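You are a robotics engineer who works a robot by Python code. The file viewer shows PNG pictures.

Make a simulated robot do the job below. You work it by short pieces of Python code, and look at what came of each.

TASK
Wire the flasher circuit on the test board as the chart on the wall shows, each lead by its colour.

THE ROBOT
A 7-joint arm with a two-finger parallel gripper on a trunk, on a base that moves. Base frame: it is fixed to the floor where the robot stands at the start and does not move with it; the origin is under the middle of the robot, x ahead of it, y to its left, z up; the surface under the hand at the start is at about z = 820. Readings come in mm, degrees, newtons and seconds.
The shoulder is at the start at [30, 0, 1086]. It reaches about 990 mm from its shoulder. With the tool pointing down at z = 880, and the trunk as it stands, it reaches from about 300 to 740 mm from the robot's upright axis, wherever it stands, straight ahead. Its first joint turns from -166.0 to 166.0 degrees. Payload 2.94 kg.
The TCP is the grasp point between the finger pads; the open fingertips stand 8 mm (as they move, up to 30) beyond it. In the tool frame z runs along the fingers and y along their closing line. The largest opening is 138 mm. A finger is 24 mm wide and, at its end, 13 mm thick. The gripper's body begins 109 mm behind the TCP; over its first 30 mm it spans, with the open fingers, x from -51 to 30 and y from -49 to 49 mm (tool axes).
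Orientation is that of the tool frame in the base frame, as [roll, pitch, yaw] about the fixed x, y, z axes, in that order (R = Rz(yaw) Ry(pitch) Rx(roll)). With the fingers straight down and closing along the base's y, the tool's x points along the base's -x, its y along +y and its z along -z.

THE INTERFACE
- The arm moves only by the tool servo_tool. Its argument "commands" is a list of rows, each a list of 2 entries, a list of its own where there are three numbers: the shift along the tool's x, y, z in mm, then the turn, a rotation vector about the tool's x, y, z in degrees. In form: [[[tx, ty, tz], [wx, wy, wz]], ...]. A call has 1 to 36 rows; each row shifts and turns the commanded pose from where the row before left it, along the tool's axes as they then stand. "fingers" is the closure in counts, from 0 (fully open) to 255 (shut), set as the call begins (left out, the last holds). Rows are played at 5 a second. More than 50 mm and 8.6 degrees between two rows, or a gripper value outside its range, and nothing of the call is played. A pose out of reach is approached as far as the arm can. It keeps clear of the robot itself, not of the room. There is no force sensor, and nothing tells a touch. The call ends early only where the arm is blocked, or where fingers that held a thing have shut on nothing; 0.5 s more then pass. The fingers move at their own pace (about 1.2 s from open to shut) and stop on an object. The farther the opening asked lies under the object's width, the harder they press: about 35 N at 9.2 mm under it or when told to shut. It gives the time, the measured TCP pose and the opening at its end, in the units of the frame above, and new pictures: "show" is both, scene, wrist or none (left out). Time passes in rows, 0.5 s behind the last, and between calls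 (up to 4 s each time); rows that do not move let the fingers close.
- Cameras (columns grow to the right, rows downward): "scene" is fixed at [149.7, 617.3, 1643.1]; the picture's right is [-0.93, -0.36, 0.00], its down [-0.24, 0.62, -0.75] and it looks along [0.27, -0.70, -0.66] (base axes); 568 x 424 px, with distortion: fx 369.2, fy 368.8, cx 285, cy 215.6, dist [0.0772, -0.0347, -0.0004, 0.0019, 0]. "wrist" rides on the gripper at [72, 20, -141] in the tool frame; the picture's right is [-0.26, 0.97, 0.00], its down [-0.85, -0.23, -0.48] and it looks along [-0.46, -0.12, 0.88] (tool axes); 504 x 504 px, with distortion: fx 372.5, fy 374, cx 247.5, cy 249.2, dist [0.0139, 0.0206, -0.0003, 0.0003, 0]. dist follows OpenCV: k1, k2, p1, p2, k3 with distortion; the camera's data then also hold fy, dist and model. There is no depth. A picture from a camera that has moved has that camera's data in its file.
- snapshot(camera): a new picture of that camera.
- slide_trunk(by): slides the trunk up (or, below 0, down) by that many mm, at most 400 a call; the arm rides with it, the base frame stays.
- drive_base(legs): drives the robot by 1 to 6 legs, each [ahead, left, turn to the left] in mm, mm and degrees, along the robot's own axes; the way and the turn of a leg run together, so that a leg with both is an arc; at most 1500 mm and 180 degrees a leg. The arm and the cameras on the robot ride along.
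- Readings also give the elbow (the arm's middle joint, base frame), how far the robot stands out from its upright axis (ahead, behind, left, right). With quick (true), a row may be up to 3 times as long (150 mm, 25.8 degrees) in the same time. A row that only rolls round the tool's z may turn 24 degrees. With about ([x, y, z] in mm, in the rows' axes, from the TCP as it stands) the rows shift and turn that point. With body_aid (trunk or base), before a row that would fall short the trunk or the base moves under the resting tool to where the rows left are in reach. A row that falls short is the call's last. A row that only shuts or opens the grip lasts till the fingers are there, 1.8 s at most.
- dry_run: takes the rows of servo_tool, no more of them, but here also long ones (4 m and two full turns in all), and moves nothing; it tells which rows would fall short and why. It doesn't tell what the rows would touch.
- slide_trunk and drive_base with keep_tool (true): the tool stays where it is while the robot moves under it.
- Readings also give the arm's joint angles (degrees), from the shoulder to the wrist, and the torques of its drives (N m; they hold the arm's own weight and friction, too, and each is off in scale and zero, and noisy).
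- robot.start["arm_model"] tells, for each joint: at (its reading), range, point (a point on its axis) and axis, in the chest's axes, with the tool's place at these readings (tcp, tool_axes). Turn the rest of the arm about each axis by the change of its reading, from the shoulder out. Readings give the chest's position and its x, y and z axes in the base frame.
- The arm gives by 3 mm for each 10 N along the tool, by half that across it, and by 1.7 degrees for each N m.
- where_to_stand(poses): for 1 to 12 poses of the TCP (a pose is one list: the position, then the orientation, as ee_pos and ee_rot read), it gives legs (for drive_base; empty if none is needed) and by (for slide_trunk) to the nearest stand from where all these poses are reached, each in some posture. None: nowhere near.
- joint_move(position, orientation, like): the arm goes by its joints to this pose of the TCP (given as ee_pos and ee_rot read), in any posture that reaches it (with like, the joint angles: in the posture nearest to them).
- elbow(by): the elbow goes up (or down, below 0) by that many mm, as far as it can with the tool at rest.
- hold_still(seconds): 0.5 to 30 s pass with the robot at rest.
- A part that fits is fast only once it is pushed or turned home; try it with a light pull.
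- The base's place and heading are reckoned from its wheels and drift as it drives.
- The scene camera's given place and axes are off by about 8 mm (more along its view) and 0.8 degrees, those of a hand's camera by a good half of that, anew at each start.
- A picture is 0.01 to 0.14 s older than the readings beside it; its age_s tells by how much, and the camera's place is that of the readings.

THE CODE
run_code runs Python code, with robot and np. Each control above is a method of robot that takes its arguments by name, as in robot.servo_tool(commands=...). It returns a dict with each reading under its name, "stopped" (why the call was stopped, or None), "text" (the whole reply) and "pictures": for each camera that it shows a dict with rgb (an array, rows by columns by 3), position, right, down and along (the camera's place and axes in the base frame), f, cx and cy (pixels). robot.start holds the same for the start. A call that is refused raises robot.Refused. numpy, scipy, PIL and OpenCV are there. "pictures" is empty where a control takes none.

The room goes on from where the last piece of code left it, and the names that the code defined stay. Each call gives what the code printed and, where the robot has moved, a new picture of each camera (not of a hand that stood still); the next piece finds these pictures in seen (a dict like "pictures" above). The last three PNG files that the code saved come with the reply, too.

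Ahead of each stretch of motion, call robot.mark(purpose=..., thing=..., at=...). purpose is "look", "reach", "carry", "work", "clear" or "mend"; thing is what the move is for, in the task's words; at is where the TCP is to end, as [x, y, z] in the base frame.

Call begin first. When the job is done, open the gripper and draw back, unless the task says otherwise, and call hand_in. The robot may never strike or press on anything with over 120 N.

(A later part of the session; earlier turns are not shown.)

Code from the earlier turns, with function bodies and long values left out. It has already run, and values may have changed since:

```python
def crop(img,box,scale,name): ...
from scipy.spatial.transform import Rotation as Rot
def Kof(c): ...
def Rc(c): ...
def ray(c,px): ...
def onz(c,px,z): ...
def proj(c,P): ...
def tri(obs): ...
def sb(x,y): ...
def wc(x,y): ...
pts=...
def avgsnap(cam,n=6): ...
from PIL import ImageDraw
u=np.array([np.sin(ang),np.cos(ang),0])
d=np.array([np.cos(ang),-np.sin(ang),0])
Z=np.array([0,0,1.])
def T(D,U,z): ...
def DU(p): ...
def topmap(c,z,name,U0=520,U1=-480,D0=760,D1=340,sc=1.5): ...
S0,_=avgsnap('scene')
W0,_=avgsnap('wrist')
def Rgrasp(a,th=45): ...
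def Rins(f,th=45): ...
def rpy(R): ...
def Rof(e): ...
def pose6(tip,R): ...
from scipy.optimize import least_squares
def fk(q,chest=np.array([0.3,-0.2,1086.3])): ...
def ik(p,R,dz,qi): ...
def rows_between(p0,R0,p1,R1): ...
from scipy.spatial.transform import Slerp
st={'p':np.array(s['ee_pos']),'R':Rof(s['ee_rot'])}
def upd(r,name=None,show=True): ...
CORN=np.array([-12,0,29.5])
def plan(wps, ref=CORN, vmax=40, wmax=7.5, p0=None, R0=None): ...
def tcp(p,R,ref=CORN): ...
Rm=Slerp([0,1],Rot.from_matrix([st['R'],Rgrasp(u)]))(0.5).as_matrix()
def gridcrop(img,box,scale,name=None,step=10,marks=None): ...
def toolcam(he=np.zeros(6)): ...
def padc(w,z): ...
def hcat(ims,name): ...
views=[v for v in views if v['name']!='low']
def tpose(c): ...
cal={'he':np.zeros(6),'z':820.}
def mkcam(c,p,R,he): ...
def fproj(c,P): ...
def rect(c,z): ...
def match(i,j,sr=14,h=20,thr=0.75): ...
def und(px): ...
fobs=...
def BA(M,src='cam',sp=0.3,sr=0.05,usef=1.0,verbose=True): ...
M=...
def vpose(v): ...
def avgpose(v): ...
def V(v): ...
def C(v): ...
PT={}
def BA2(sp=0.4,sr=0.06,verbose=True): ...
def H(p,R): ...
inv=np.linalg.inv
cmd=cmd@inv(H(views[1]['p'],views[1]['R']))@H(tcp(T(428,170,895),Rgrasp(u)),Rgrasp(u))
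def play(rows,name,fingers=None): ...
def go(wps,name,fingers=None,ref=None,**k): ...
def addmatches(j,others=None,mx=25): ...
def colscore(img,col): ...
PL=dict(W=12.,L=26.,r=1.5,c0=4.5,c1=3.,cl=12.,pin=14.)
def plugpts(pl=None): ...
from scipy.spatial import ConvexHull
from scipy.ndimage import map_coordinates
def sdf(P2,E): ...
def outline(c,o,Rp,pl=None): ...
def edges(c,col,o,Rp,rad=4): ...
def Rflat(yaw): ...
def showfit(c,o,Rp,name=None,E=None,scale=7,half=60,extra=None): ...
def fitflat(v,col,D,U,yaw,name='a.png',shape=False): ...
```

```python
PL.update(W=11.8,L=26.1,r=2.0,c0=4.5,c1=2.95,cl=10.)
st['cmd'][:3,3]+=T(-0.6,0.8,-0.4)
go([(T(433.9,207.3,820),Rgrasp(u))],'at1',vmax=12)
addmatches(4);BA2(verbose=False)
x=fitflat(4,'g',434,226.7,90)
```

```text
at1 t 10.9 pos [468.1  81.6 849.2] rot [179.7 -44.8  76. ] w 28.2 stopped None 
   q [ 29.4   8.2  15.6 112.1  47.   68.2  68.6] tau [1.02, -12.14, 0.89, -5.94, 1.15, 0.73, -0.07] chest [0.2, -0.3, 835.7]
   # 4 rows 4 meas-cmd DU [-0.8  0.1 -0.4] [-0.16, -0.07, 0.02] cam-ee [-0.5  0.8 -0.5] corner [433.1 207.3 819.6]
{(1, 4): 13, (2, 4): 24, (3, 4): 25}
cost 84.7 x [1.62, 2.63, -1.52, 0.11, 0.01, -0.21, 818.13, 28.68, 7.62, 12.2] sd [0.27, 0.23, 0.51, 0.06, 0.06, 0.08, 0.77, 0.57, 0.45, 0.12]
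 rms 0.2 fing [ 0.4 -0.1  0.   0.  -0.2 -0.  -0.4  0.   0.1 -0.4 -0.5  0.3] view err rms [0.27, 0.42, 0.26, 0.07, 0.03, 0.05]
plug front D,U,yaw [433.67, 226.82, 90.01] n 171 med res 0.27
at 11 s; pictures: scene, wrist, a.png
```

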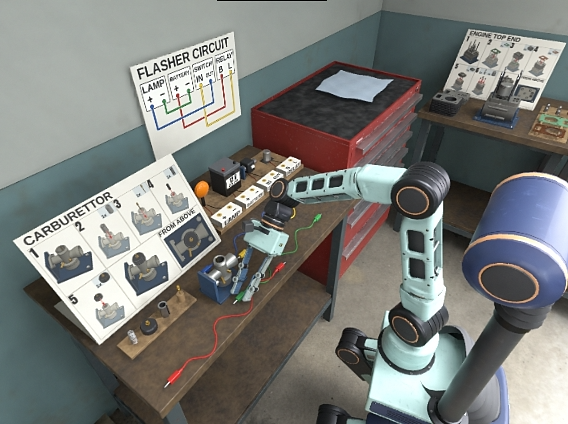

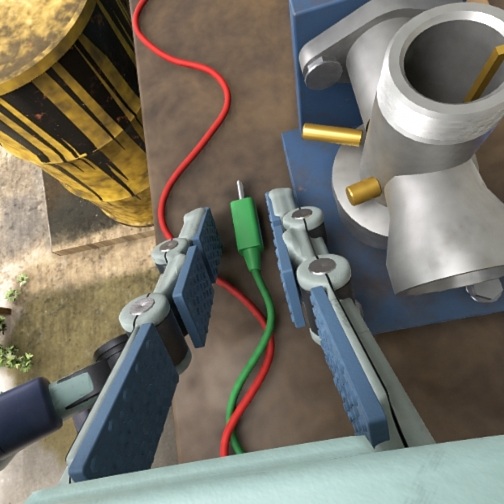

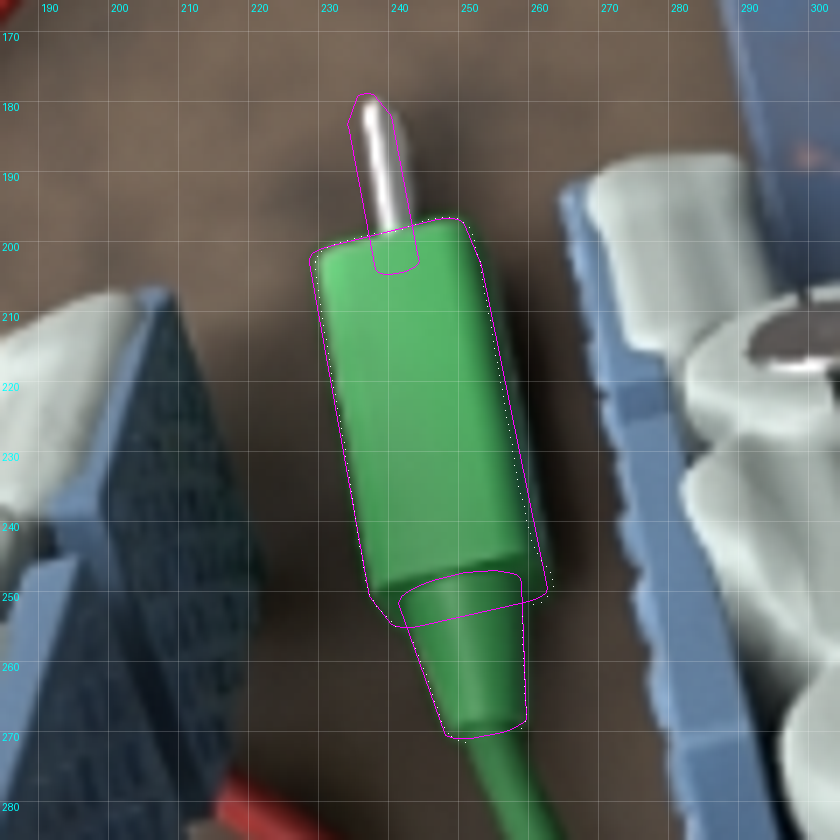

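```python
Z0=[[[0,0,0],[0,0,0]]]
def intool(v,x):
    p,R=vpose(V(v));return R.T@(T(x[0],x[1],cal['z']+6)-p),R.T@Rflat(x[2])
o_t,R_t=intool(4,x);print(o_t,np.round(R_t[:,0],3).tolist())
play(Z0,'grip1',fingers=255)
def TC(v): c=toolcam(cal['he']);c['rgb']=V(v)['cam']['rgb'];return c
o_t[1]=0
showfit(TC(-1),o_t,R_t,'a.png',extra=fproj(TC(-1),padc(views[-1]['w'],29.3)))
```

```text
[ 5.3  0.4 40.4] [0.707, 0.0, 0.707]
grip1 t 11.7 pos [468.1  81.6 849.3] rot [179.7 -44.9  76. ] w 11.6 stopped None 
   q [ 29.4   8.2  15.6 112.1  47.   68.2  68.6] tau [0.92, -11.71, 1.19, -5.84, 1.17, 0.68, -0.1] chest [0.2, -0.3, 835.7]
   # 5 rows 1 meas-cmd DU [-0.9  0.1 -0.3] [-0.11, -0.09, 0.02] cam-ee [-0.6  0.9 -0.5] corner [433.1 207.4 819.7]
at 12 s; pictures: scene, wrist, a.png
```

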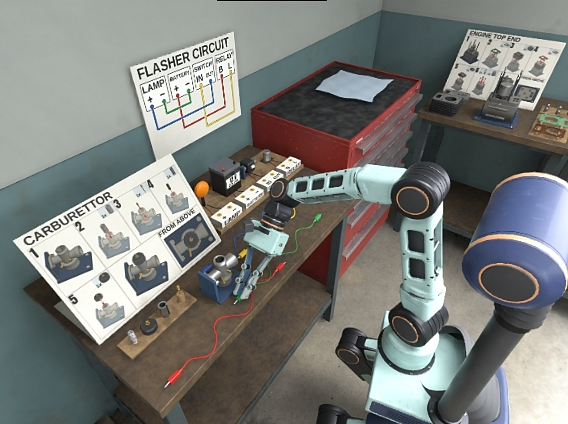

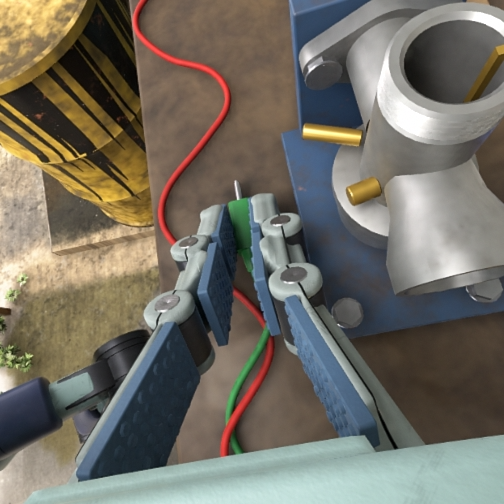

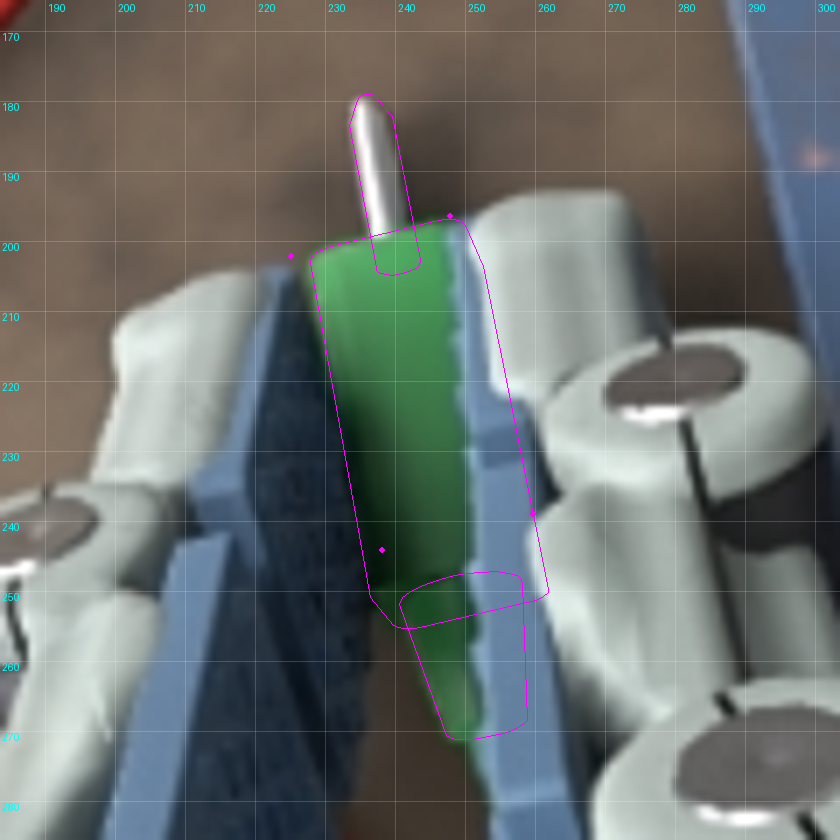

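```python
def Rmix(A,B,t): return Slerp([0,1],Rot.from_matrix([A,B]))(t).as_matrix()
TIP=o_t+14*R_t[:,0]
def check(wps,ref=None,**k):
    rows=plan(wps,CORN if ref is None else ref,p0=st['cmd'][:3,3],R0=st['cmd'][:3,:3],**k);t=robot.dry_run(commands=rows)['text'];print(len(rows),t);return t.startswith('every')
robot.mark(purpose='carry',thing='green lead to LAMP -',at=tcp(T(680,-24,870),Rins(d),TIP))
w=[(T(424,185,865),Rgrasp(u)),(T(412,110,915),Rmix(Rgrasp(u),Rins(d),.15)),(T(440,-10,945),Rmix(Rgrasp(u),Rins(d),.5))]
if check(w,vmax=28): go(w,'carry1',vmax=28)
def scn(name='c.png',box=(150,130,370,400),scale=4):
    Sn,_=avgsnap('scene',4);crop(Sn['rgb'],box,scale,name);return Sn
Sn=scn()
```

```text
12 every row is in reach
carry1 t 16.1 pos [ 409.6 -112.4  972.4] rot [160.6   0.1 120.9] w 11.6 stopped None 
   q [-21.   -9.7 -41.8  97.1   8.9  78.2  37. ] tau [1.73, -5.45, 1.58, -6.67, 0.47, -0.09, -0.02] chest [0.2, -0.3, 835.9]
   # 6 rows 12 meas-cmd DU [ 0.1  0.6 -1. ] [-0.01, 0.03, 0.19] cam-ee [ 0.  -0.2 -1.1] corner [440.1  -9.3 944. ]
at 16 s; pictures: scene, wrist, c.png
```

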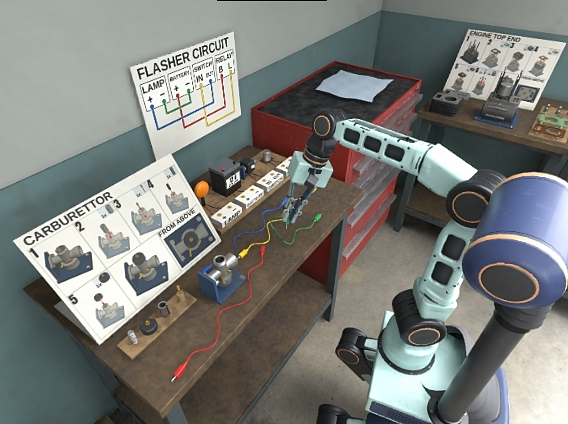

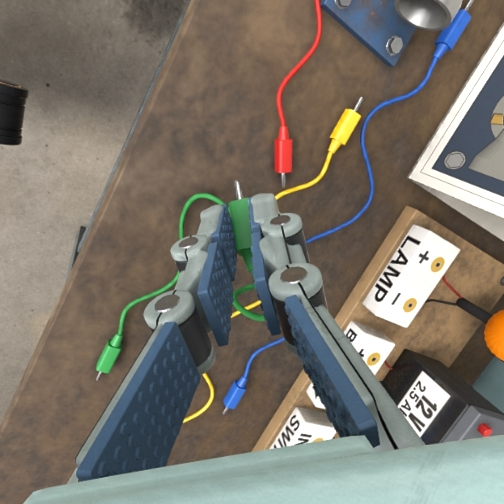

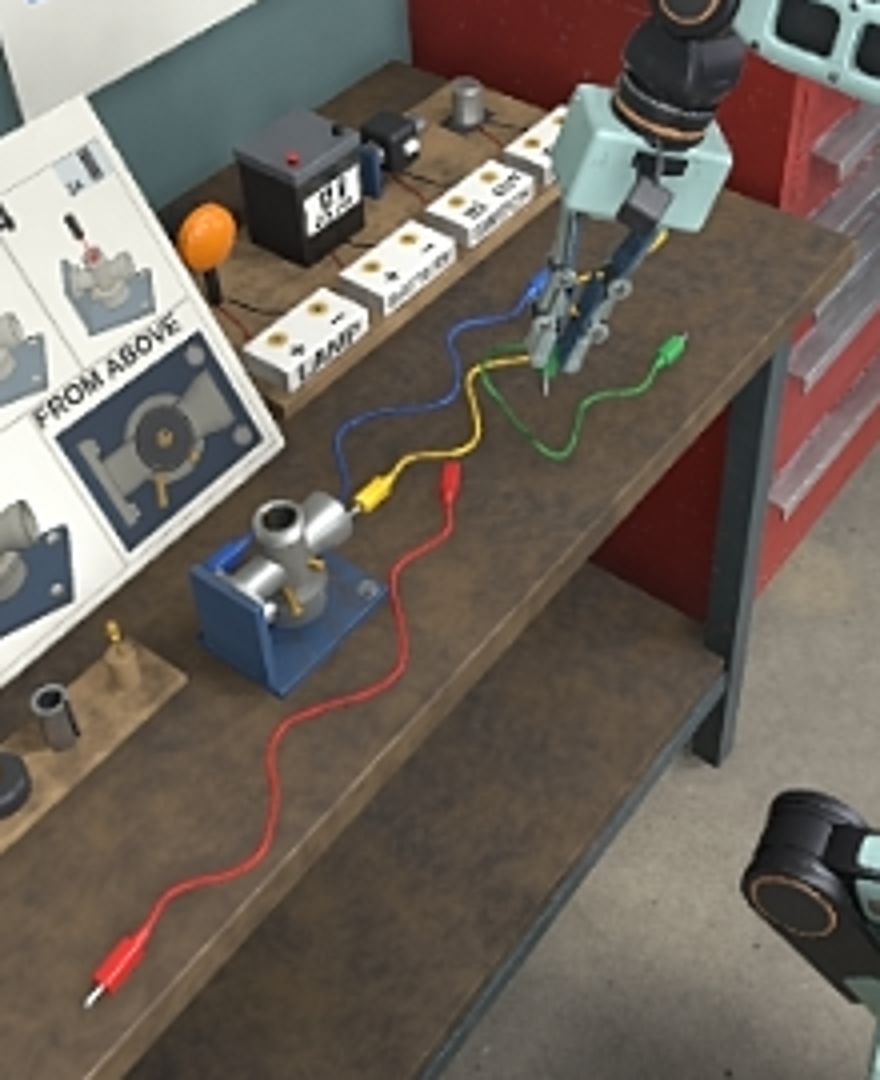

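```python
SOCK={k:T(680.4,26+o,856.8) for k,o in zip(['L+','L-','B+','B-','IN','OUT','RB','RL'],[0,-48,-116,-164,-232,-280,-348,-396])}
def ringfit(c,P0,rad=8.,search=True,ret=False):
    sc_=5;n=15;g=np.arange(-n,n+.01,1/sc_)
    P0=P0.copy();f=c['rgb'].astype(np.float32)
    for it in range(3):
        A,B=np.meshgrid(g,g);Pw=P0+A.reshape(-1,1)*d+B.reshape(-1,1)*u;m=fproj(c,Pw)
        if ((Pw-c['position'])@c['along']).min()<50 or fproj(c,P0).min()<10 or fproj(c,P0).max()>494: return None
        im=np.stack([map_coordinates(f[...,k],[m[:,1],m[:,0]],order=1) for k in range(3)],-1)
        gold=(im[:,0]-im[:,2]>45)&(im[:,1]-im[:,2]>30)&(im[:,0]>im[:,1])&(np.hypot(A,B).ravel()<(13 if it==0 else 10.5))
        if gold.sum()<0.3*np.pi*rad**2*sc_**2: return None
        if not search: break
        P0=Pw[gold].mean(0)
    for it in range(3):
        E=[]
        for t in np.linspace(0,2*np.pi,72,endpoint=False):
            rs=np.arange(rad-3,rad+3,.1);e=np.cos(t)*d+np.sin(t)*u;m=fproj(c,P0+rs[:,None]*e)
            v=np.stack([map_coordinates(f[...,k],[m[:,1],m[:,0]],order=1) for k in range(3)],-1);a,b=v[:8].mean(0),v[-8:].mean(0)
            if not(a[0]-a[2]>40 and a[0]>a[1]>a[2]+25 and abs(b[0]-b[2])<22 and b[2]>a[2]+50): continue
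            w_=v[:,2];th=(a[2]+b[2])/2;j=np.where((w_[:-1]<th)&(w_[1:]>=th))[0]
            if len(j)==1: j=j[0];E.append((rs[j]+.1*(th-w_[j])/(w_[j+1]-w_[j]))*np.array([np.cos(t),np.sin(t)]))
        if len(E)<25: return None
        E=np.array(E);r=least_squares(lambda x:np.hypot(*(E-x[:2]).T)-x[2],[0,0,rad],loss='soft_l1',f_scale=.15);P0=P0+r.x[0]*d+r.x[1]*u
    return fproj(c,P0)[0],P0,r.x[2],len(E),np.median(np.abs(r.fun))
def addsock(i,nmin=50,search=True):
    i=i%len(views)
    for k,P0 in SOCK.items():
        r=ringfit(C(i),P0,search=search)
        if r is not None:
            ok=r[3]>=nmin and r[4]<.2;print('  view',i,k,r[0],DU(r[1]),round(r[2],2),r[3],round(r[4],2),ok)
            if ok: PT.setdefault(k,{})[i]=r[0]
for i in (0,1,6): addsock(i)
addmatches(6,[0,1,2]);BA2()
showfit(TC(-1),o_t,R_t,'a.png')
```

```text
view 0 L+ [342.7 352.5] [679.7  26.4 856.8] 8.14 59 0.05 True
  view 0 L- [303.7 352.4] [679.2 -21.9 856.8] 8.12 59 0.04 True
  view 0 B+ [248.5 352.3] [678.6 -90.4 856.8] 8.1 65 0.04 True
  view 0 B- [209.6 352.3] [ 678.2 -138.8  856.8] 8.1 66 0.06 True
  view 0 IN [154.5 352.5] [ 677.6 -207.2  856.8] 8.13 72 0.07 True
  view 0 OUT [115.5 352.6] [ 677.2 -255.5  856.8] 8.13 72 0.05 True
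  view 1 L+ [437.9 401.5] [679.7  26.  856.8] 8.19 72 0.03 True
  view 6 L+ [437.1 264.2] [680.7  26.5 856.8] 8.09 72 0.04 True
  view 6 L- [409.5 304.7] [680.1 -21.8 856.8] 8.08 72 0.06 True
  view 6 B+ [373.2 358.7] [679.5 -90.1 856.8] 8.06 65 0.04 True
{(0, 6): 25, (1, 6): 25, (2, 6): 8}
cost 100.4 x [1.7, 2.74, -1.8, 0.17, -0.01, -0.26, 818.58, 28.37, 7.32, 12.22] sd [0.24, 0.21, 0.5, 0.05, 0.05, 0.07, 0.74, 0.6, 0.49, 0.12]
 rms 0.18 fing [ 0.4 -0.2  0.   0.  -0.2 -0.  -0.4 -0.2  0.1 -0.5 -0.5  0.5] view err rms [0.4, 0.42, 0.45, 0.06, 0.04, 0.04]
   g2tip [434.  239.7 822.9] sd [0.4 1.6 2.9] maxres 0.8
   y2tip [529.9 115.  823.2] sd [0.5 0.4 1.4] maxres 0.4
   b2tip [576.1 225.4 822.5] sd [3.  1.9 5. ] maxres 0.2
   r1tip [407.2  43.3 824.1] sd [0.4 0.5 1.8] maxres 0.2
   L+ [678.7  26.2 858.6] sd [1.3 0.5 1.4] maxres 0.1
   L- [678.1 -21.9 858.7] sd [1.8 0.7 1.7] maxres 0.0
   B+ [677.8 -90.1 858.5] sd [1.6 0.9 1.6] maxres 0.1
at 16 s; pictures: a.png
```

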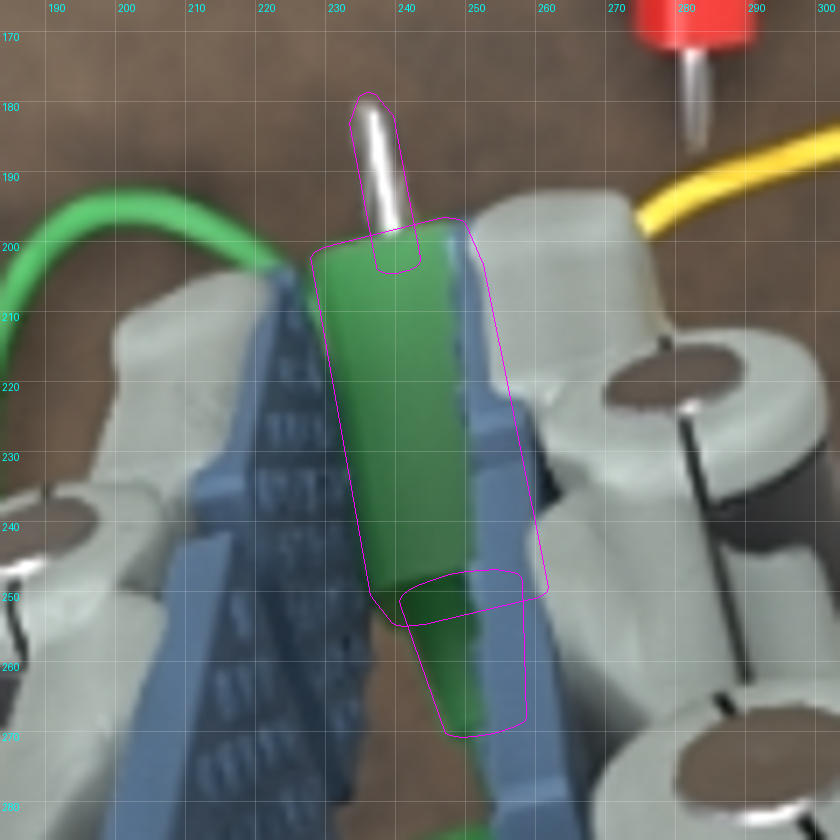

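```python
w=[(T(600,-22,915),Rmix(Rgrasp(u),Rins(d),.92)),(T(672,-22,880),Rins(d))]
if check(w,ref=TIP,vmax=30): go(w,'ab1',ref=TIP,vmax=30)
def setsock():
    ks=[k for k in SOCK if k in cal['pts']];off=dict(zip(SOCK,[0,-48,-116,-164,-232,-280,-348,-396]))
    o=np.array([off[k] for k in ks]);Q=np.array([cal['pts'][k] for k in ks]);co=np.polyfit(o,Q,1)
    for k in SOCK: SOCK[k]=co[0]*off[k]+co[1]
    print('sock',{k:DU(v).round(1).tolist() for k,v in SOCK.items()})
setsock();addsock(-1,40);BA2();setsock()
showfit(TC(-1),o_t,R_t,'a.png',half=90,scale=5);Sn=scn()
```

```text
11 every row is in reach
ab1 t 18.7 pos [ 622.  -181.9  924.4] rot [-179.8   44.8  165.8] w 11.6 stopped None 
   q [-20.5  10.3 -43.8  99.2  22.4  29.8 -20.6] tau [0.82, -11.86, 0.08, -7.02, 0.2, -1.19, -0.03] chest [0.2, -0.3, 836.2]
   # 7 rows 11 meas-cmd DU [ 0.2 -0.8 -1.8] [-0.01, 0.17, -0.15] cam-ee [-0.6 -0.3  0.1] corner [676.7 -22.9 912. ]
sock {'L+': [678.6, 26.2, 858.6], 'L-': [678.3, -21.9, 858.6], 'B+': [677.8, -90.1, 858.6], 'B-': [677.4, -138.2, 858.6], 'IN': [676.9, -206.4, 858.5], 'OUT': [676.6, -254.5, 858.5], 'RB': [676.1, -322.7, 858.5], 'RL': [675.7, -370.8, 858.5]}
  view 7 L+ [316.1 129.9] [676.8  24.8 858.6] 8.04 72 0.03 True
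  view 7 L- [231.9 152.1] [676.5 -22.9 858.6] 8.05 52 0.03 True
  view 7 B+ [120.5 181.2] [676.1 -90.4 858.6] 8.05 72 0.04 True
  view 7 B- [ 45.9 200.5] [ 675.9 -138.2  858.6] 8.01 72 0.05 True
cost 102.9 x [1.56, 2.8, -1.77, 0.15, 0.0, -0.19, 818.25, 28.33, 7.34, 12.18] sd [0.21, 0.2, 0.42, 0.05, 0.05, 0.06, 0.64, 0.58, 0.45, 0.11]
 rms 0.18 fing [ 0.3 -0.1 -0.  -0.1 -0.2 -0.1 -0.4 -0.   0.  -0.5 -0.6  0.2] view err rms [0.49, 0.4, 0.42, 0.06, 0.04, 0.04]
   g2tip [434.1 239.7 822.6] sd [0.4 1.6 2.9] maxres 0.8
   y2tip [529.9 114.9 822.9] sd [0.5 0.3 1.4] maxres 0.4
   b2tip [576.2 225.2 822.2] sd [3.  1.8 5. ] maxres 0.2
   r1tip [407.   43.2 823.9] sd [0.4 0.5 1.8] maxres 0.2
   L+ [679.   25.7 857.8] sd [1.  0.4 0.9] maxres 0.2
   L- [678.2 -22.5 858.1] sd [1.4 0.6 1.1] maxres 0.2
   B+ [677.9 -90.7 857.8] sd [1.  0.8 0.9] maxres 0.1
   B- [ 677.5 -138.8  857.8] sd [0.8 0.8 0.9] maxres 0.0
sock {'L+': [678.8, 25.7, 857.9], 'L-': [678.4, -22.5, 857.9], 'B+': [677.8, -90.7, 857.9], 'B-': [677.5, -138.8, 857.8], 'IN': [676.9, -207.0, 857.8], 'OUT': [676.5, -255.2, 857.8], 'RB': [675.9, -323.4, 857.7], 'RL': [675.5, -371.5, 857.7]}
at 19 s; pictures: scene, wrist, a.png, c.png
```

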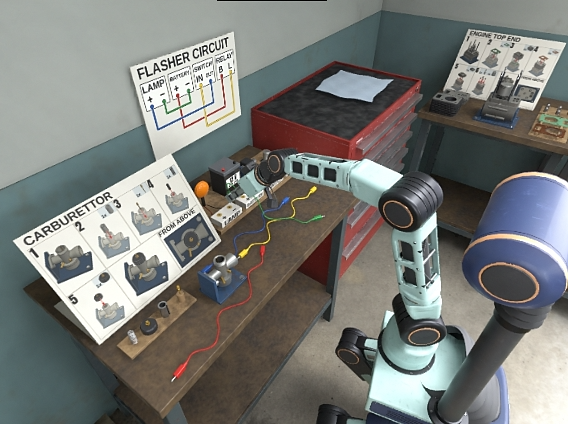

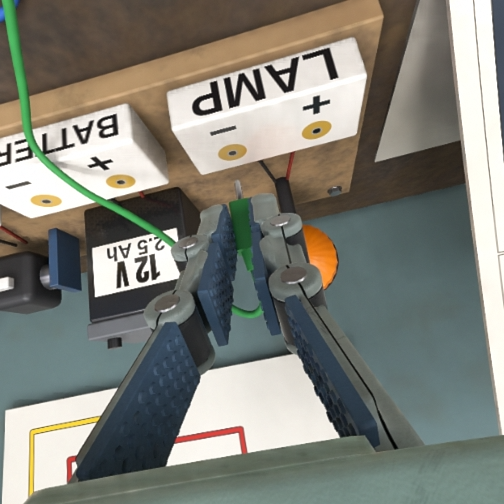

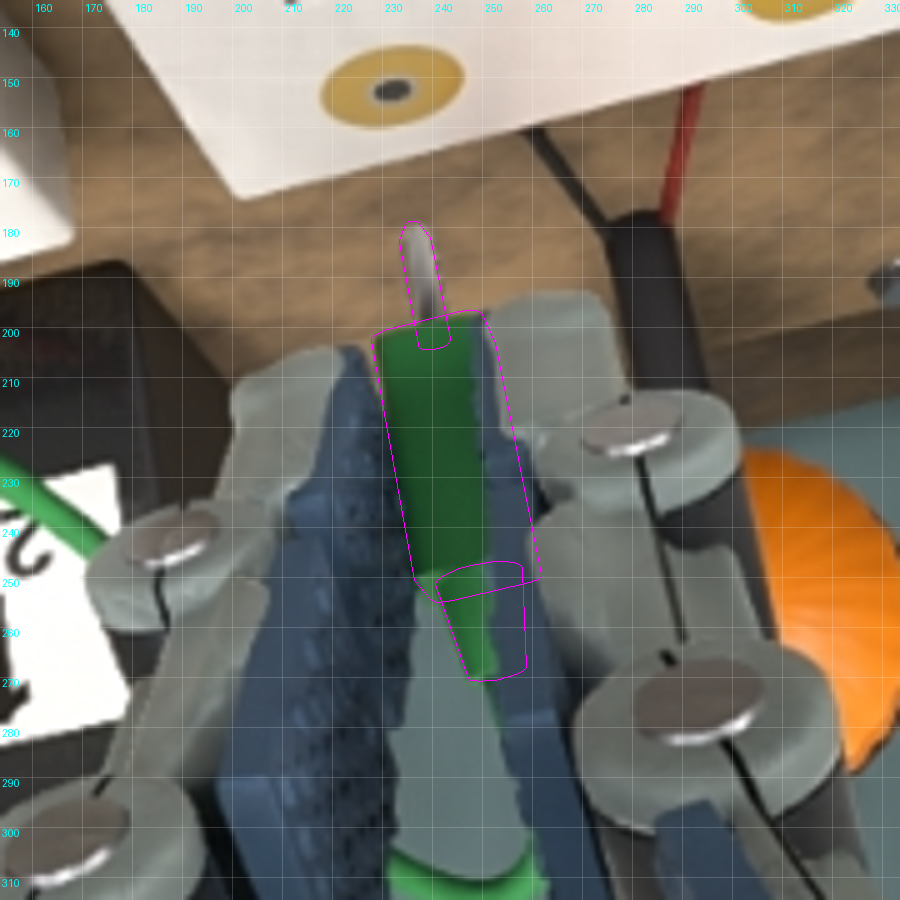

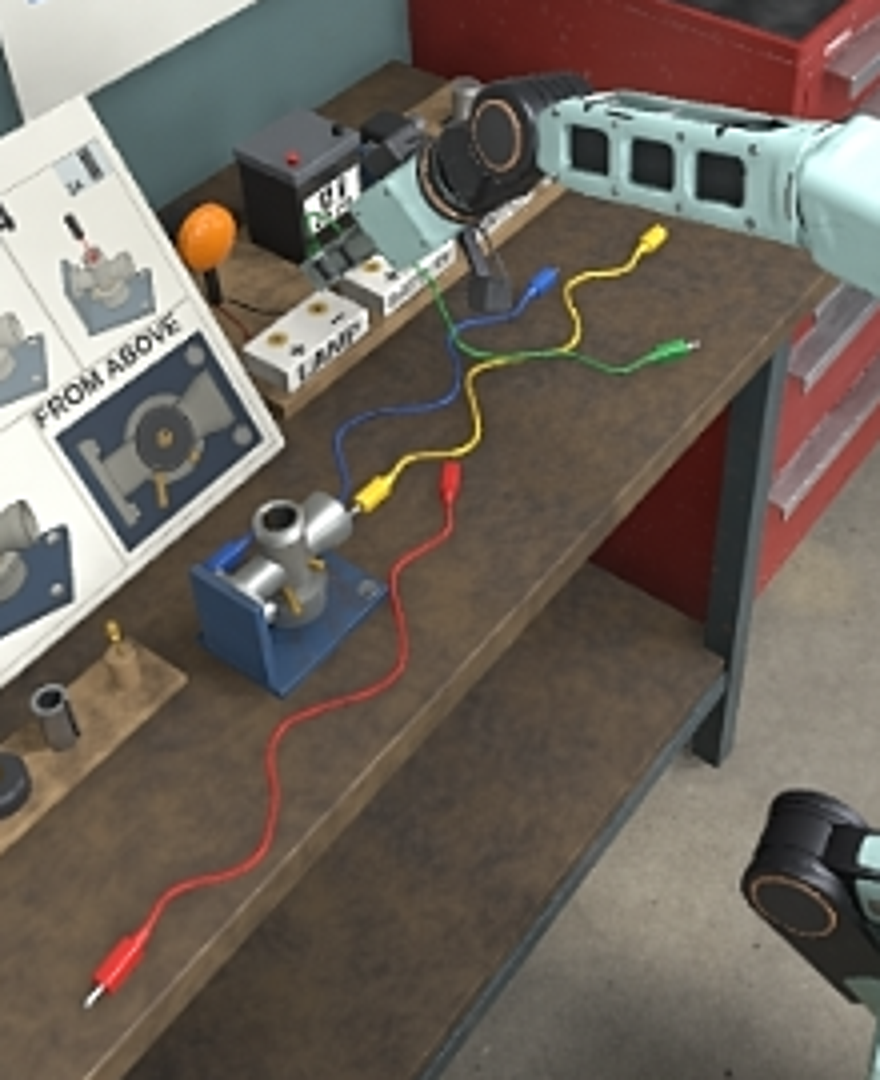

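```python
def force(v,vref,pt=None):
    v=V(v);vr=V(vref);q=np.array(v['r']['joint angles']);p,R,pts,axs=fk(q,np.array(v['r']['chest position']));P_=p+R@(TIP if pt is None else pt)
    J=np.cross(axs,P_-pts)/1000;dt=np.array(v['r']['joint torques'])-np.array(vr['r']['joint torques']);wt=1/np.array([1,1.2,.8,.7,.15,.12,.08])
    F=np.linalg.lstsq(J*wt[:,None],-dt*wt,rcond=None)[0];return DU(F)   # force on the tool
def shadowfree_fit(v,o,Rp,tpl_v,tpl_o):
    pass
xg=fitflat(3,'g',434,226.7,90,name=None);o_t,R_t=intool(4,xg);print(o_t)
R_t=np.array([[1,0,1],[0,2**.5,0],[-1,0,1]]).T/2**.5;R_t[:,1]*=-1;R_t[:,2]*=-1
o_t[1]=0.25;TIP=o_t+14*R_t[:,0]
def rel(k,v=-1):
    p,R=vpose(V(v));return SOCK[k]-(p+R@TIP)
def nudge(dp,name,R=None,**k):
    c=st['cmd'];return go([(c[:3,3]+c[:3,:3]@TIP+dp,c[:3,:3] if R is None else R)],name,ref=TIP,**k)
print(DU(rel('L-')))
nudge(rel('L-')+2*Z,'near1',vmax=12)
addsock(-1,40,search=False);BA2(verbose=False);setsock();print(DU(rel('L-')))
showfit(TC(-1),o_t,R_t,'a.png',half=70,scale=7,extra=fproj(C(-1),[SOCK['L-'],SOCK['L-']+2*Z]))
```

```text
plug front D,U,yaw [433.94, 226.49, 89.83] n 148 med res 0.15
[ 5.3  0.6 40. ]
[  6.4  -0.2 -20.8]
near1 t 19.6 pos [ 627.8 -183.2  907.1] rot [-179.9   44.8  165.7] w 11.6 stopped None 
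   q [-18.1  12.1 -41.9 100.3  26.   27.6 -23.8] tau [0.5, -12.98, -0.65, -7.23, 0.2, -1.1, -0.03] chest [0.3, -0.3, 836.2]
   # 8 rows 3 meas-cmd DU [ 0.2 -0.4 -0.8] [0.05, 0.16, -0.18] cam-ee [ 0.3 -0.5 -0.9] corner [683.1 -22.7 894.2]
  view 8 L+ [324.8 155.2] [681.8  25.8 857.9] 8.27 71 0.03 True
  view 8 L- [235.4 178. ] [681.4 -23.2 857.9] 8.22 46 0.03 True
  view 8 B+ [117.9 207.8] [680.8 -92.2 857.9] 8.24 72 0.03 True
  view 8 B- [ 39.2 227.6] [ 680.4 -141.2  857.8] 8.16 72 0.04 True
cost 106.0 x [1.68, 2.83, -2.07, 0.16, -0.01, -0.19, 818.81, 28.21, 7.14, 12.2] sd [0.21, 0.2, 0.42, 0.05, 0.05, 0.06, 0.62, 0.6, 0.47, 0.11]
 rms 0.18 fing [ 0.3 -0.1 -0.  -0.  -0.3 -0.1 -0.3 -0.   0.1 -0.5 -0.8  0.3] view err rms [0.41, 0.38, 0.54, 0.06, 0.03, 0.04]
sock {'L+': [678.3, 25.6, 858.9], 'L-': [677.9, -22.5, 858.9], 'B+': [677.3, -90.6, 858.9], 'B-': [677.0, -138.7, 858.8], 'IN': [676.4, -206.8, 858.8], 'OUT': [676.0, -254.8, 858.8], 'RB': [675.5, -323.0, 858.7], 'RL': [675.1, -371.0, 858.7]}
[-0.1 -0.2 -0.9]
at 20 s; pictures: scene, wrist, a.png
```

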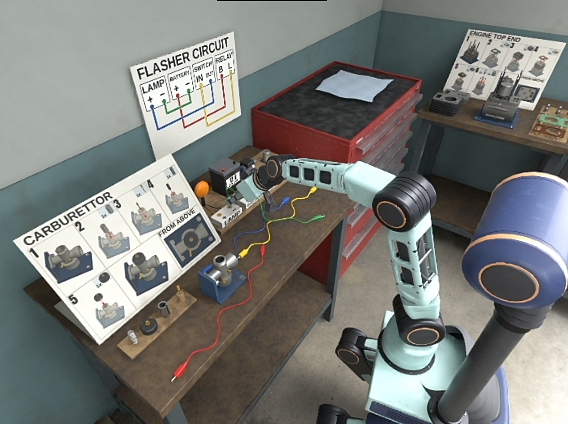

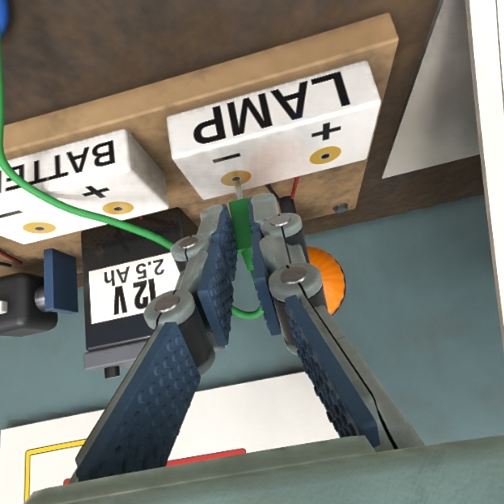

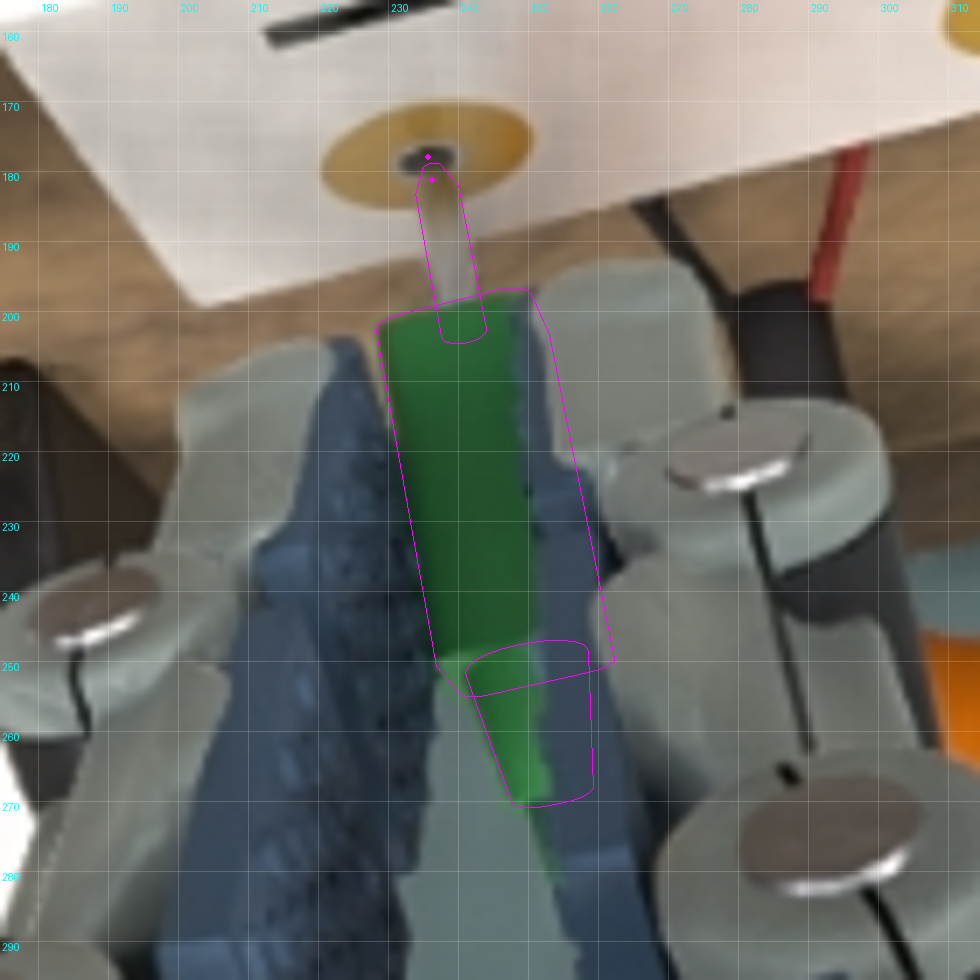

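```python
robot.mark(purpose='work',thing='green plug into LAMP -',at=tcp(SOCK['L-']-14*Z,Rins(d),TIP))
def locate(v=-1,skip=(),verbose=False):
    # pose of a view from the visible rings, with the readings as a weak prior
    v=V(v);v.pop('fit',None);p0,R0=avgpose(v);ob={}
    for k,P0 in SOCK.items():
        if k in skip: continue
        r=ringfit(C(v),P0,search=False)
        if r is not None and r[3]>=40 and r[4]<.15: ob[k]=r[0]
    def f(x):
        c=mkcam(W0,p0+x[:3],Rot.from_rotvec(x[3:],degrees=True).as_matrix()@R0,cal['he'])
        return np.concatenate([(fproj(c,SOCK[k])[0]-px)/.15 for k,px in ob.items()]+[x[:3]/.6,x[3:]/.07])
    r=least_squares(f,np.zeros(6),loss='soft_l1',f_scale=2);x=r.x;v['fit']=(p0+x[:3],Rot.from_rotvec(x[3:],degrees=True).as_matrix()@R0)
    print('   locate',list(ob),np.round(x,2).tolist(),'cost',round(r.cost,1),'fit-cmd tip',DU(v['fit'][0]+v['fit'][1]@TIP-v['cmd'][:3,3]-v['cmd'][:3,:3]@TIP))
nudge(-6*Z,'in1a',vmax=4);locate(skip=['L-']);print('rel',DU(rel('L-')),'F',force(-1,'near1'))
showfit(TC(-1),o_t,R_t,'a.png',half=70,scale=7,extra=fproj(C(-1),[SOCK['L-']]))
```

```text
in1a t 20.8 pos [ 628.6 -182.8  902.2] rot [-179.6   45.1  166.1] w 11.6 stopped None 
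   q [-17.4  12.1 -41.  101.2  27.1  26.4 -25.4] tau [0.46, -12.55, 0.24, -6.43, 0.33, -0.41, 0.01] chest [0.2, -0.4, 836.2]
   # 9 rows 3 meas-cmd DU [ 0.1 -0.1  0.7] [-0.24, -0.12, 0.12] cam-ee [-1.3 -0.7 -0. ] corner [683.1 -22.4 889.9]
   locate ['L+', 'B+', 'B-'] [-0.39, -0.27, -0.67, 0.06, -0.01, -0.01] cost 2.0 fit-cmd tip [-0.1 -0.6  0.1]
rel [-0.2  0.1  3.3] F [ 1.8 -1.3  0.6]
at 21 s; pictures: scene, wrist, a.png
```

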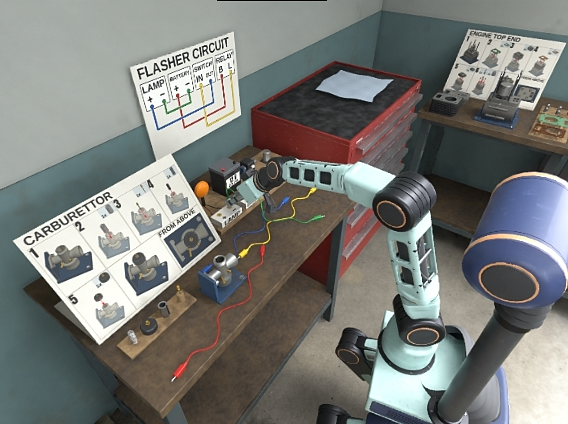

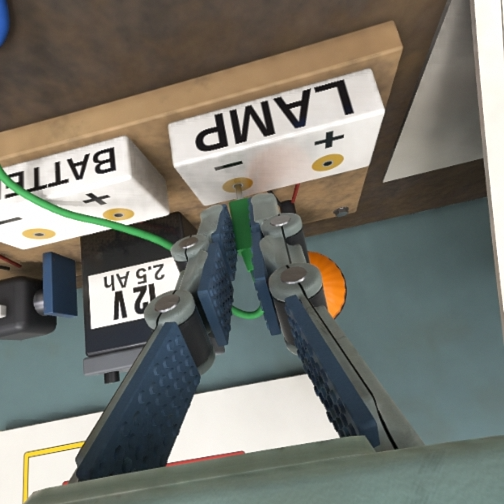

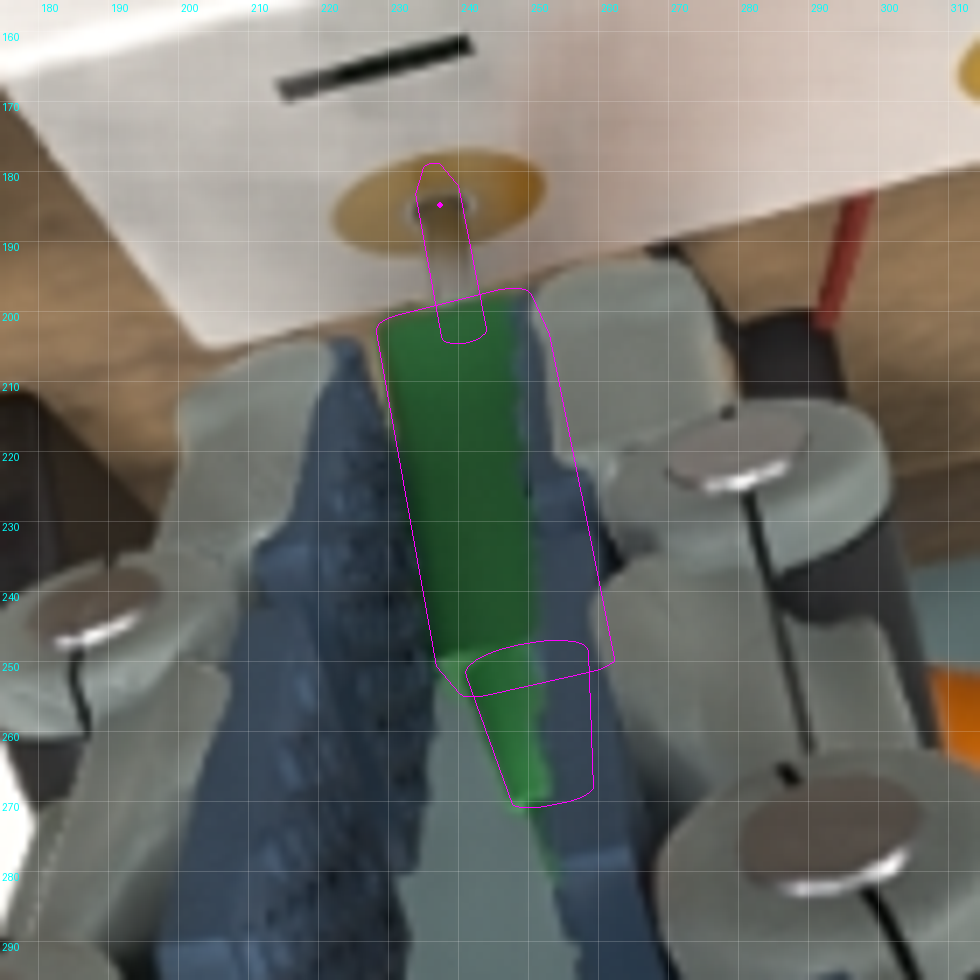

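```python
nudge(-13*Z,'in1b',vmax=5);locate(skip=['L-']);print('rel',DU(rel('L-')),'F',force(-1,'near1'))
showfit(TC(-1),o_t,R_t,'a.png',half=70,scale=7,extra=fproj(C(-1),[SOCK['L-']]))
```

```text
in1b t 21.7 pos [ 627.5 -184.6  894.7] rot [-179.9   45.9  166.1] w 11.6 stopped None 
   q [-16.2  12.1 -39.7 102.6  29.1  24.4 -27.6] tau [1.22, -6.68, 0.78, -2.75, -0.04, 0.98, -0.07] chest [-0.9, -0.5, 835.6]
   # 10 rows 4 meas-cmd DU [-0.1 -1.1  5.5] [-0.25, -0.79, 0.24] cam-ee [-0.   1.  -1.4] corner [683.  -23.3 882.1]
   locate ['L+', 'B+', 'B-'] [-0.34, 0.65, 0.19, 0.0, 0.0, 0.01] cost 1.0 fit-cmd tip [ 0.  -0.5  6.1]
rel [-0.4  0.  10.3] F [ 0.1 -0.9  9.6]
at 22 s; pictures: scene, wrist, a.png
```

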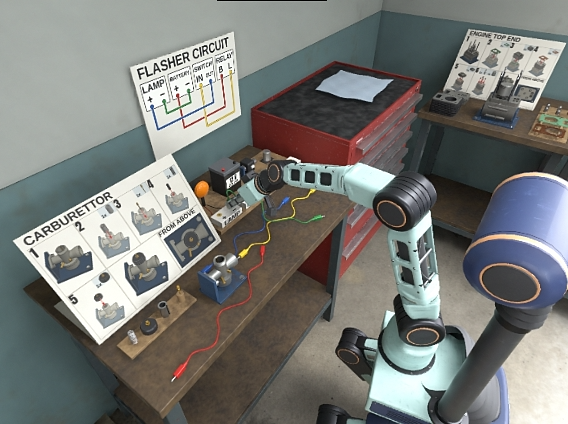

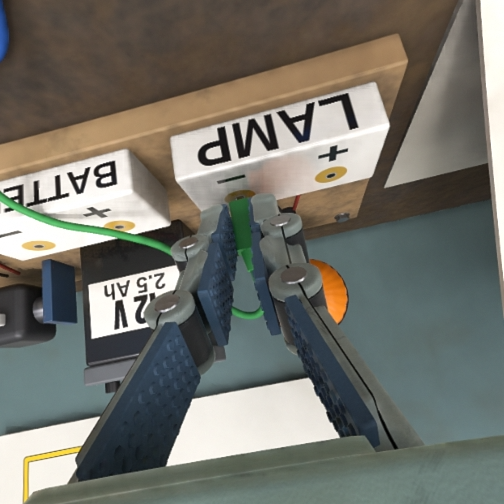

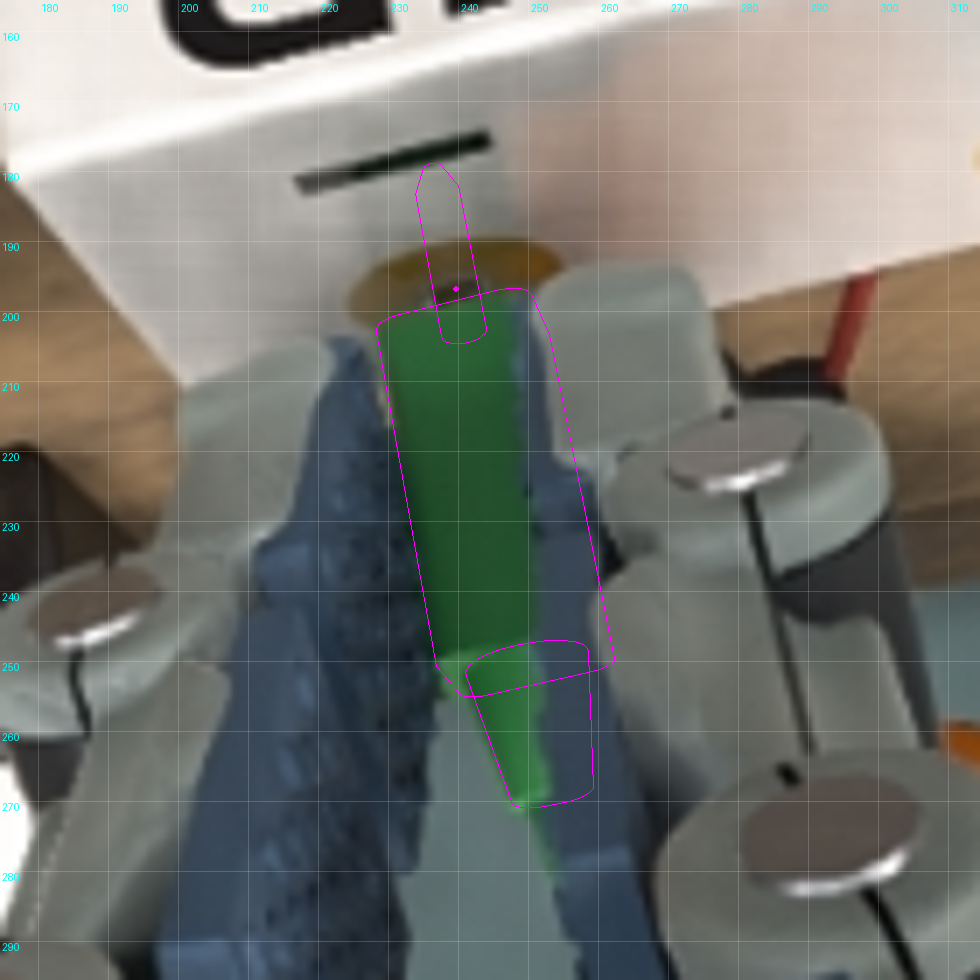

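```python
nudge(-10*Z,'in1c',vmax=5);locate(skip=['L-']);print('rel',DU(rel('L-')),'F',force(-1,'near1'))
showfit(TC(-1),o_t,R_t,'a.png',half=70,scale=7,extra=fproj(C(-1),[SOCK['L-']]))
```

```text
in1c t 22.5 pos [ 626.5 -183.7  891.1] rot [-179.8   46.4  166.1] w 11.6 stopped None 
   q [-15.3  12.2 -38.6 103.6  30.6  22.9 -29.1] tau [2.06, -1.28, 0.66, 0.21, -0.53, 2.44, -0.04] chest [-1.4, -0.3, 835.7]
   # 11 rows 3 meas-cmd DU [-0.4 -1.  11.7] [-0.45, -1.35, 0.22] cam-ee [ 1.4 -0.4 -1.9] corner [682.9 -23.2 878.5]
   locate ['L+', 'B+', 'B-'] [-0.19, 0.51, -0.35, 0.06, -0.01, 0.01] cost 2.1 fit-cmd tip [ 0.4 -0.5 11.9]
rel [-0.7  0.  14.5] F [ 0.9 -0.2 16.6]
at 23 s; pictures: scene, wrist, a.png
```

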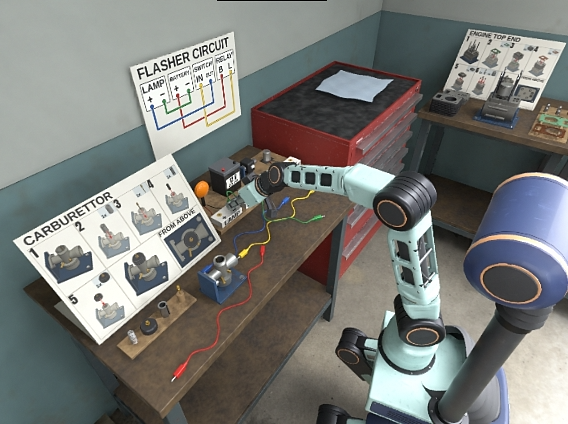

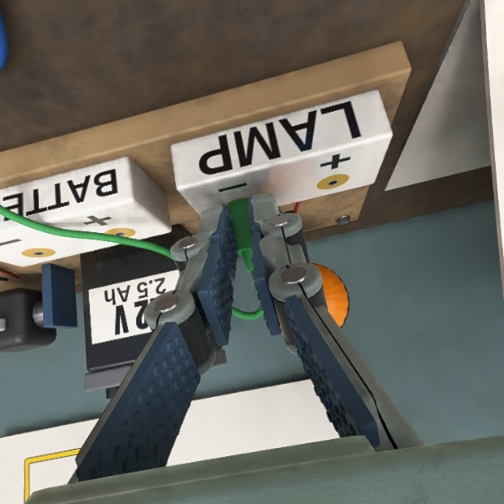

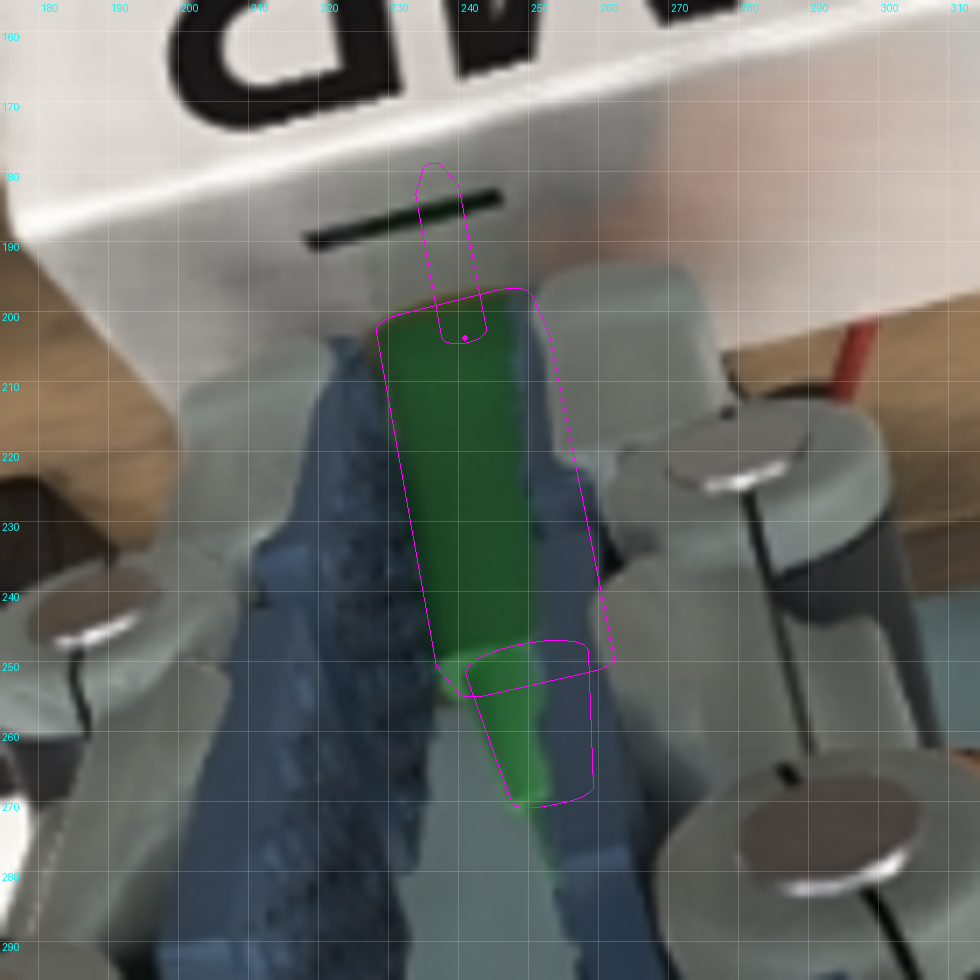

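```python
nudge(17*Z,'pull1',vmax=8);locate(skip=['L-']);print('rel',DU(rel('L-')),'F',force(-1,'near1'))
showfit(TC(-1),o_t,R_t,'a.png',half=70,scale=7,extra=fproj(C(-1),[SOCK['L-']]))
# correct the scene camera with the points known so far
sp_=[(SOCK[k],pts[k][0]) for k in ['L+','L-','B+','B-','IN','OUT']]+[(T(434,213.6,825),sb(364,666)),(T(529.3,89.8,825),sb(374,494)),(T(407,69.5,825),sb(522,546))]
def scam(x,c=S0):
    R=Rot.from_rotvec(x[3:],degrees=True).as_matrix()@Rc(S0);c=dict(c);c.update(position=S0['position']+x[:3],right=R[:,0],down=R[:,1],along=R[:,2]);return c
for k in ('g1','y1','b1'): sp_.append((onz(C(0),pts[k][1],825),pts[k][0]))
r=least_squares(lambda x:np.r_[np.concatenate([(fproj(scam(x),P_)[0]-px)/.4 for P_,px in sp_]),x[:3]/8,x[3:]/.8],np.zeros(6));SX=r.x;print(SX,r.fun[:-6]*.4)
def sxy(x,y,z=825): return DU(onz(scam(SX),sb(x,y),z))
print('g1',sxy(698,346),sxy(650,357))
```

```text
pull1 t 23.4 pos [ 627.8 -184.3  891.2] rot [-179.6   44.7  166.1] w 11.6 stopped None 
   q [-16.5  12.6 -40.  102.   27.8  25.5 -26.1] tau [-0.87, -15.88, 0.28, -8.28, 0.67, -0.65, -0.05] chest [1.4, -0.3, 836.5]
   # 12 rows 3 meas-cmd DU [ 0.4 -0.9 -4.6] [-0.19, 0.33, 0.03] cam-ee [ 0.5  0.6 -0.6] corner [683.3 -23.2 878.4]
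   locate ['L+', 'B+', 'B-'] [0.15, 0.56, -0.42, 0.08, -0.02, 0.03] cost 4.1 fit-cmd tip [ 0.2 -0.5 -5.1]
rel [-0.5 -0.  14.5] F [ 4.9 -2.8 -5.1]
[-1.9  5.7 -4.4 -0.3 -0.1 -0.5] [ 0.   0.   0.4  0.   0.3 -0.1 -0.  -0.  -0.  -0.1 -0.2 -0.  -0.1 -0.1 -0.1 -0.  -0.   0.5 -0.1 -0.1 -0.1 -0.3 -0.   0.2]
g1 [ 415.6 -195.2  825. ] [ 441.1 -160.4  825. ]
at 23 s; pictures: scene, wrist, a.png
```

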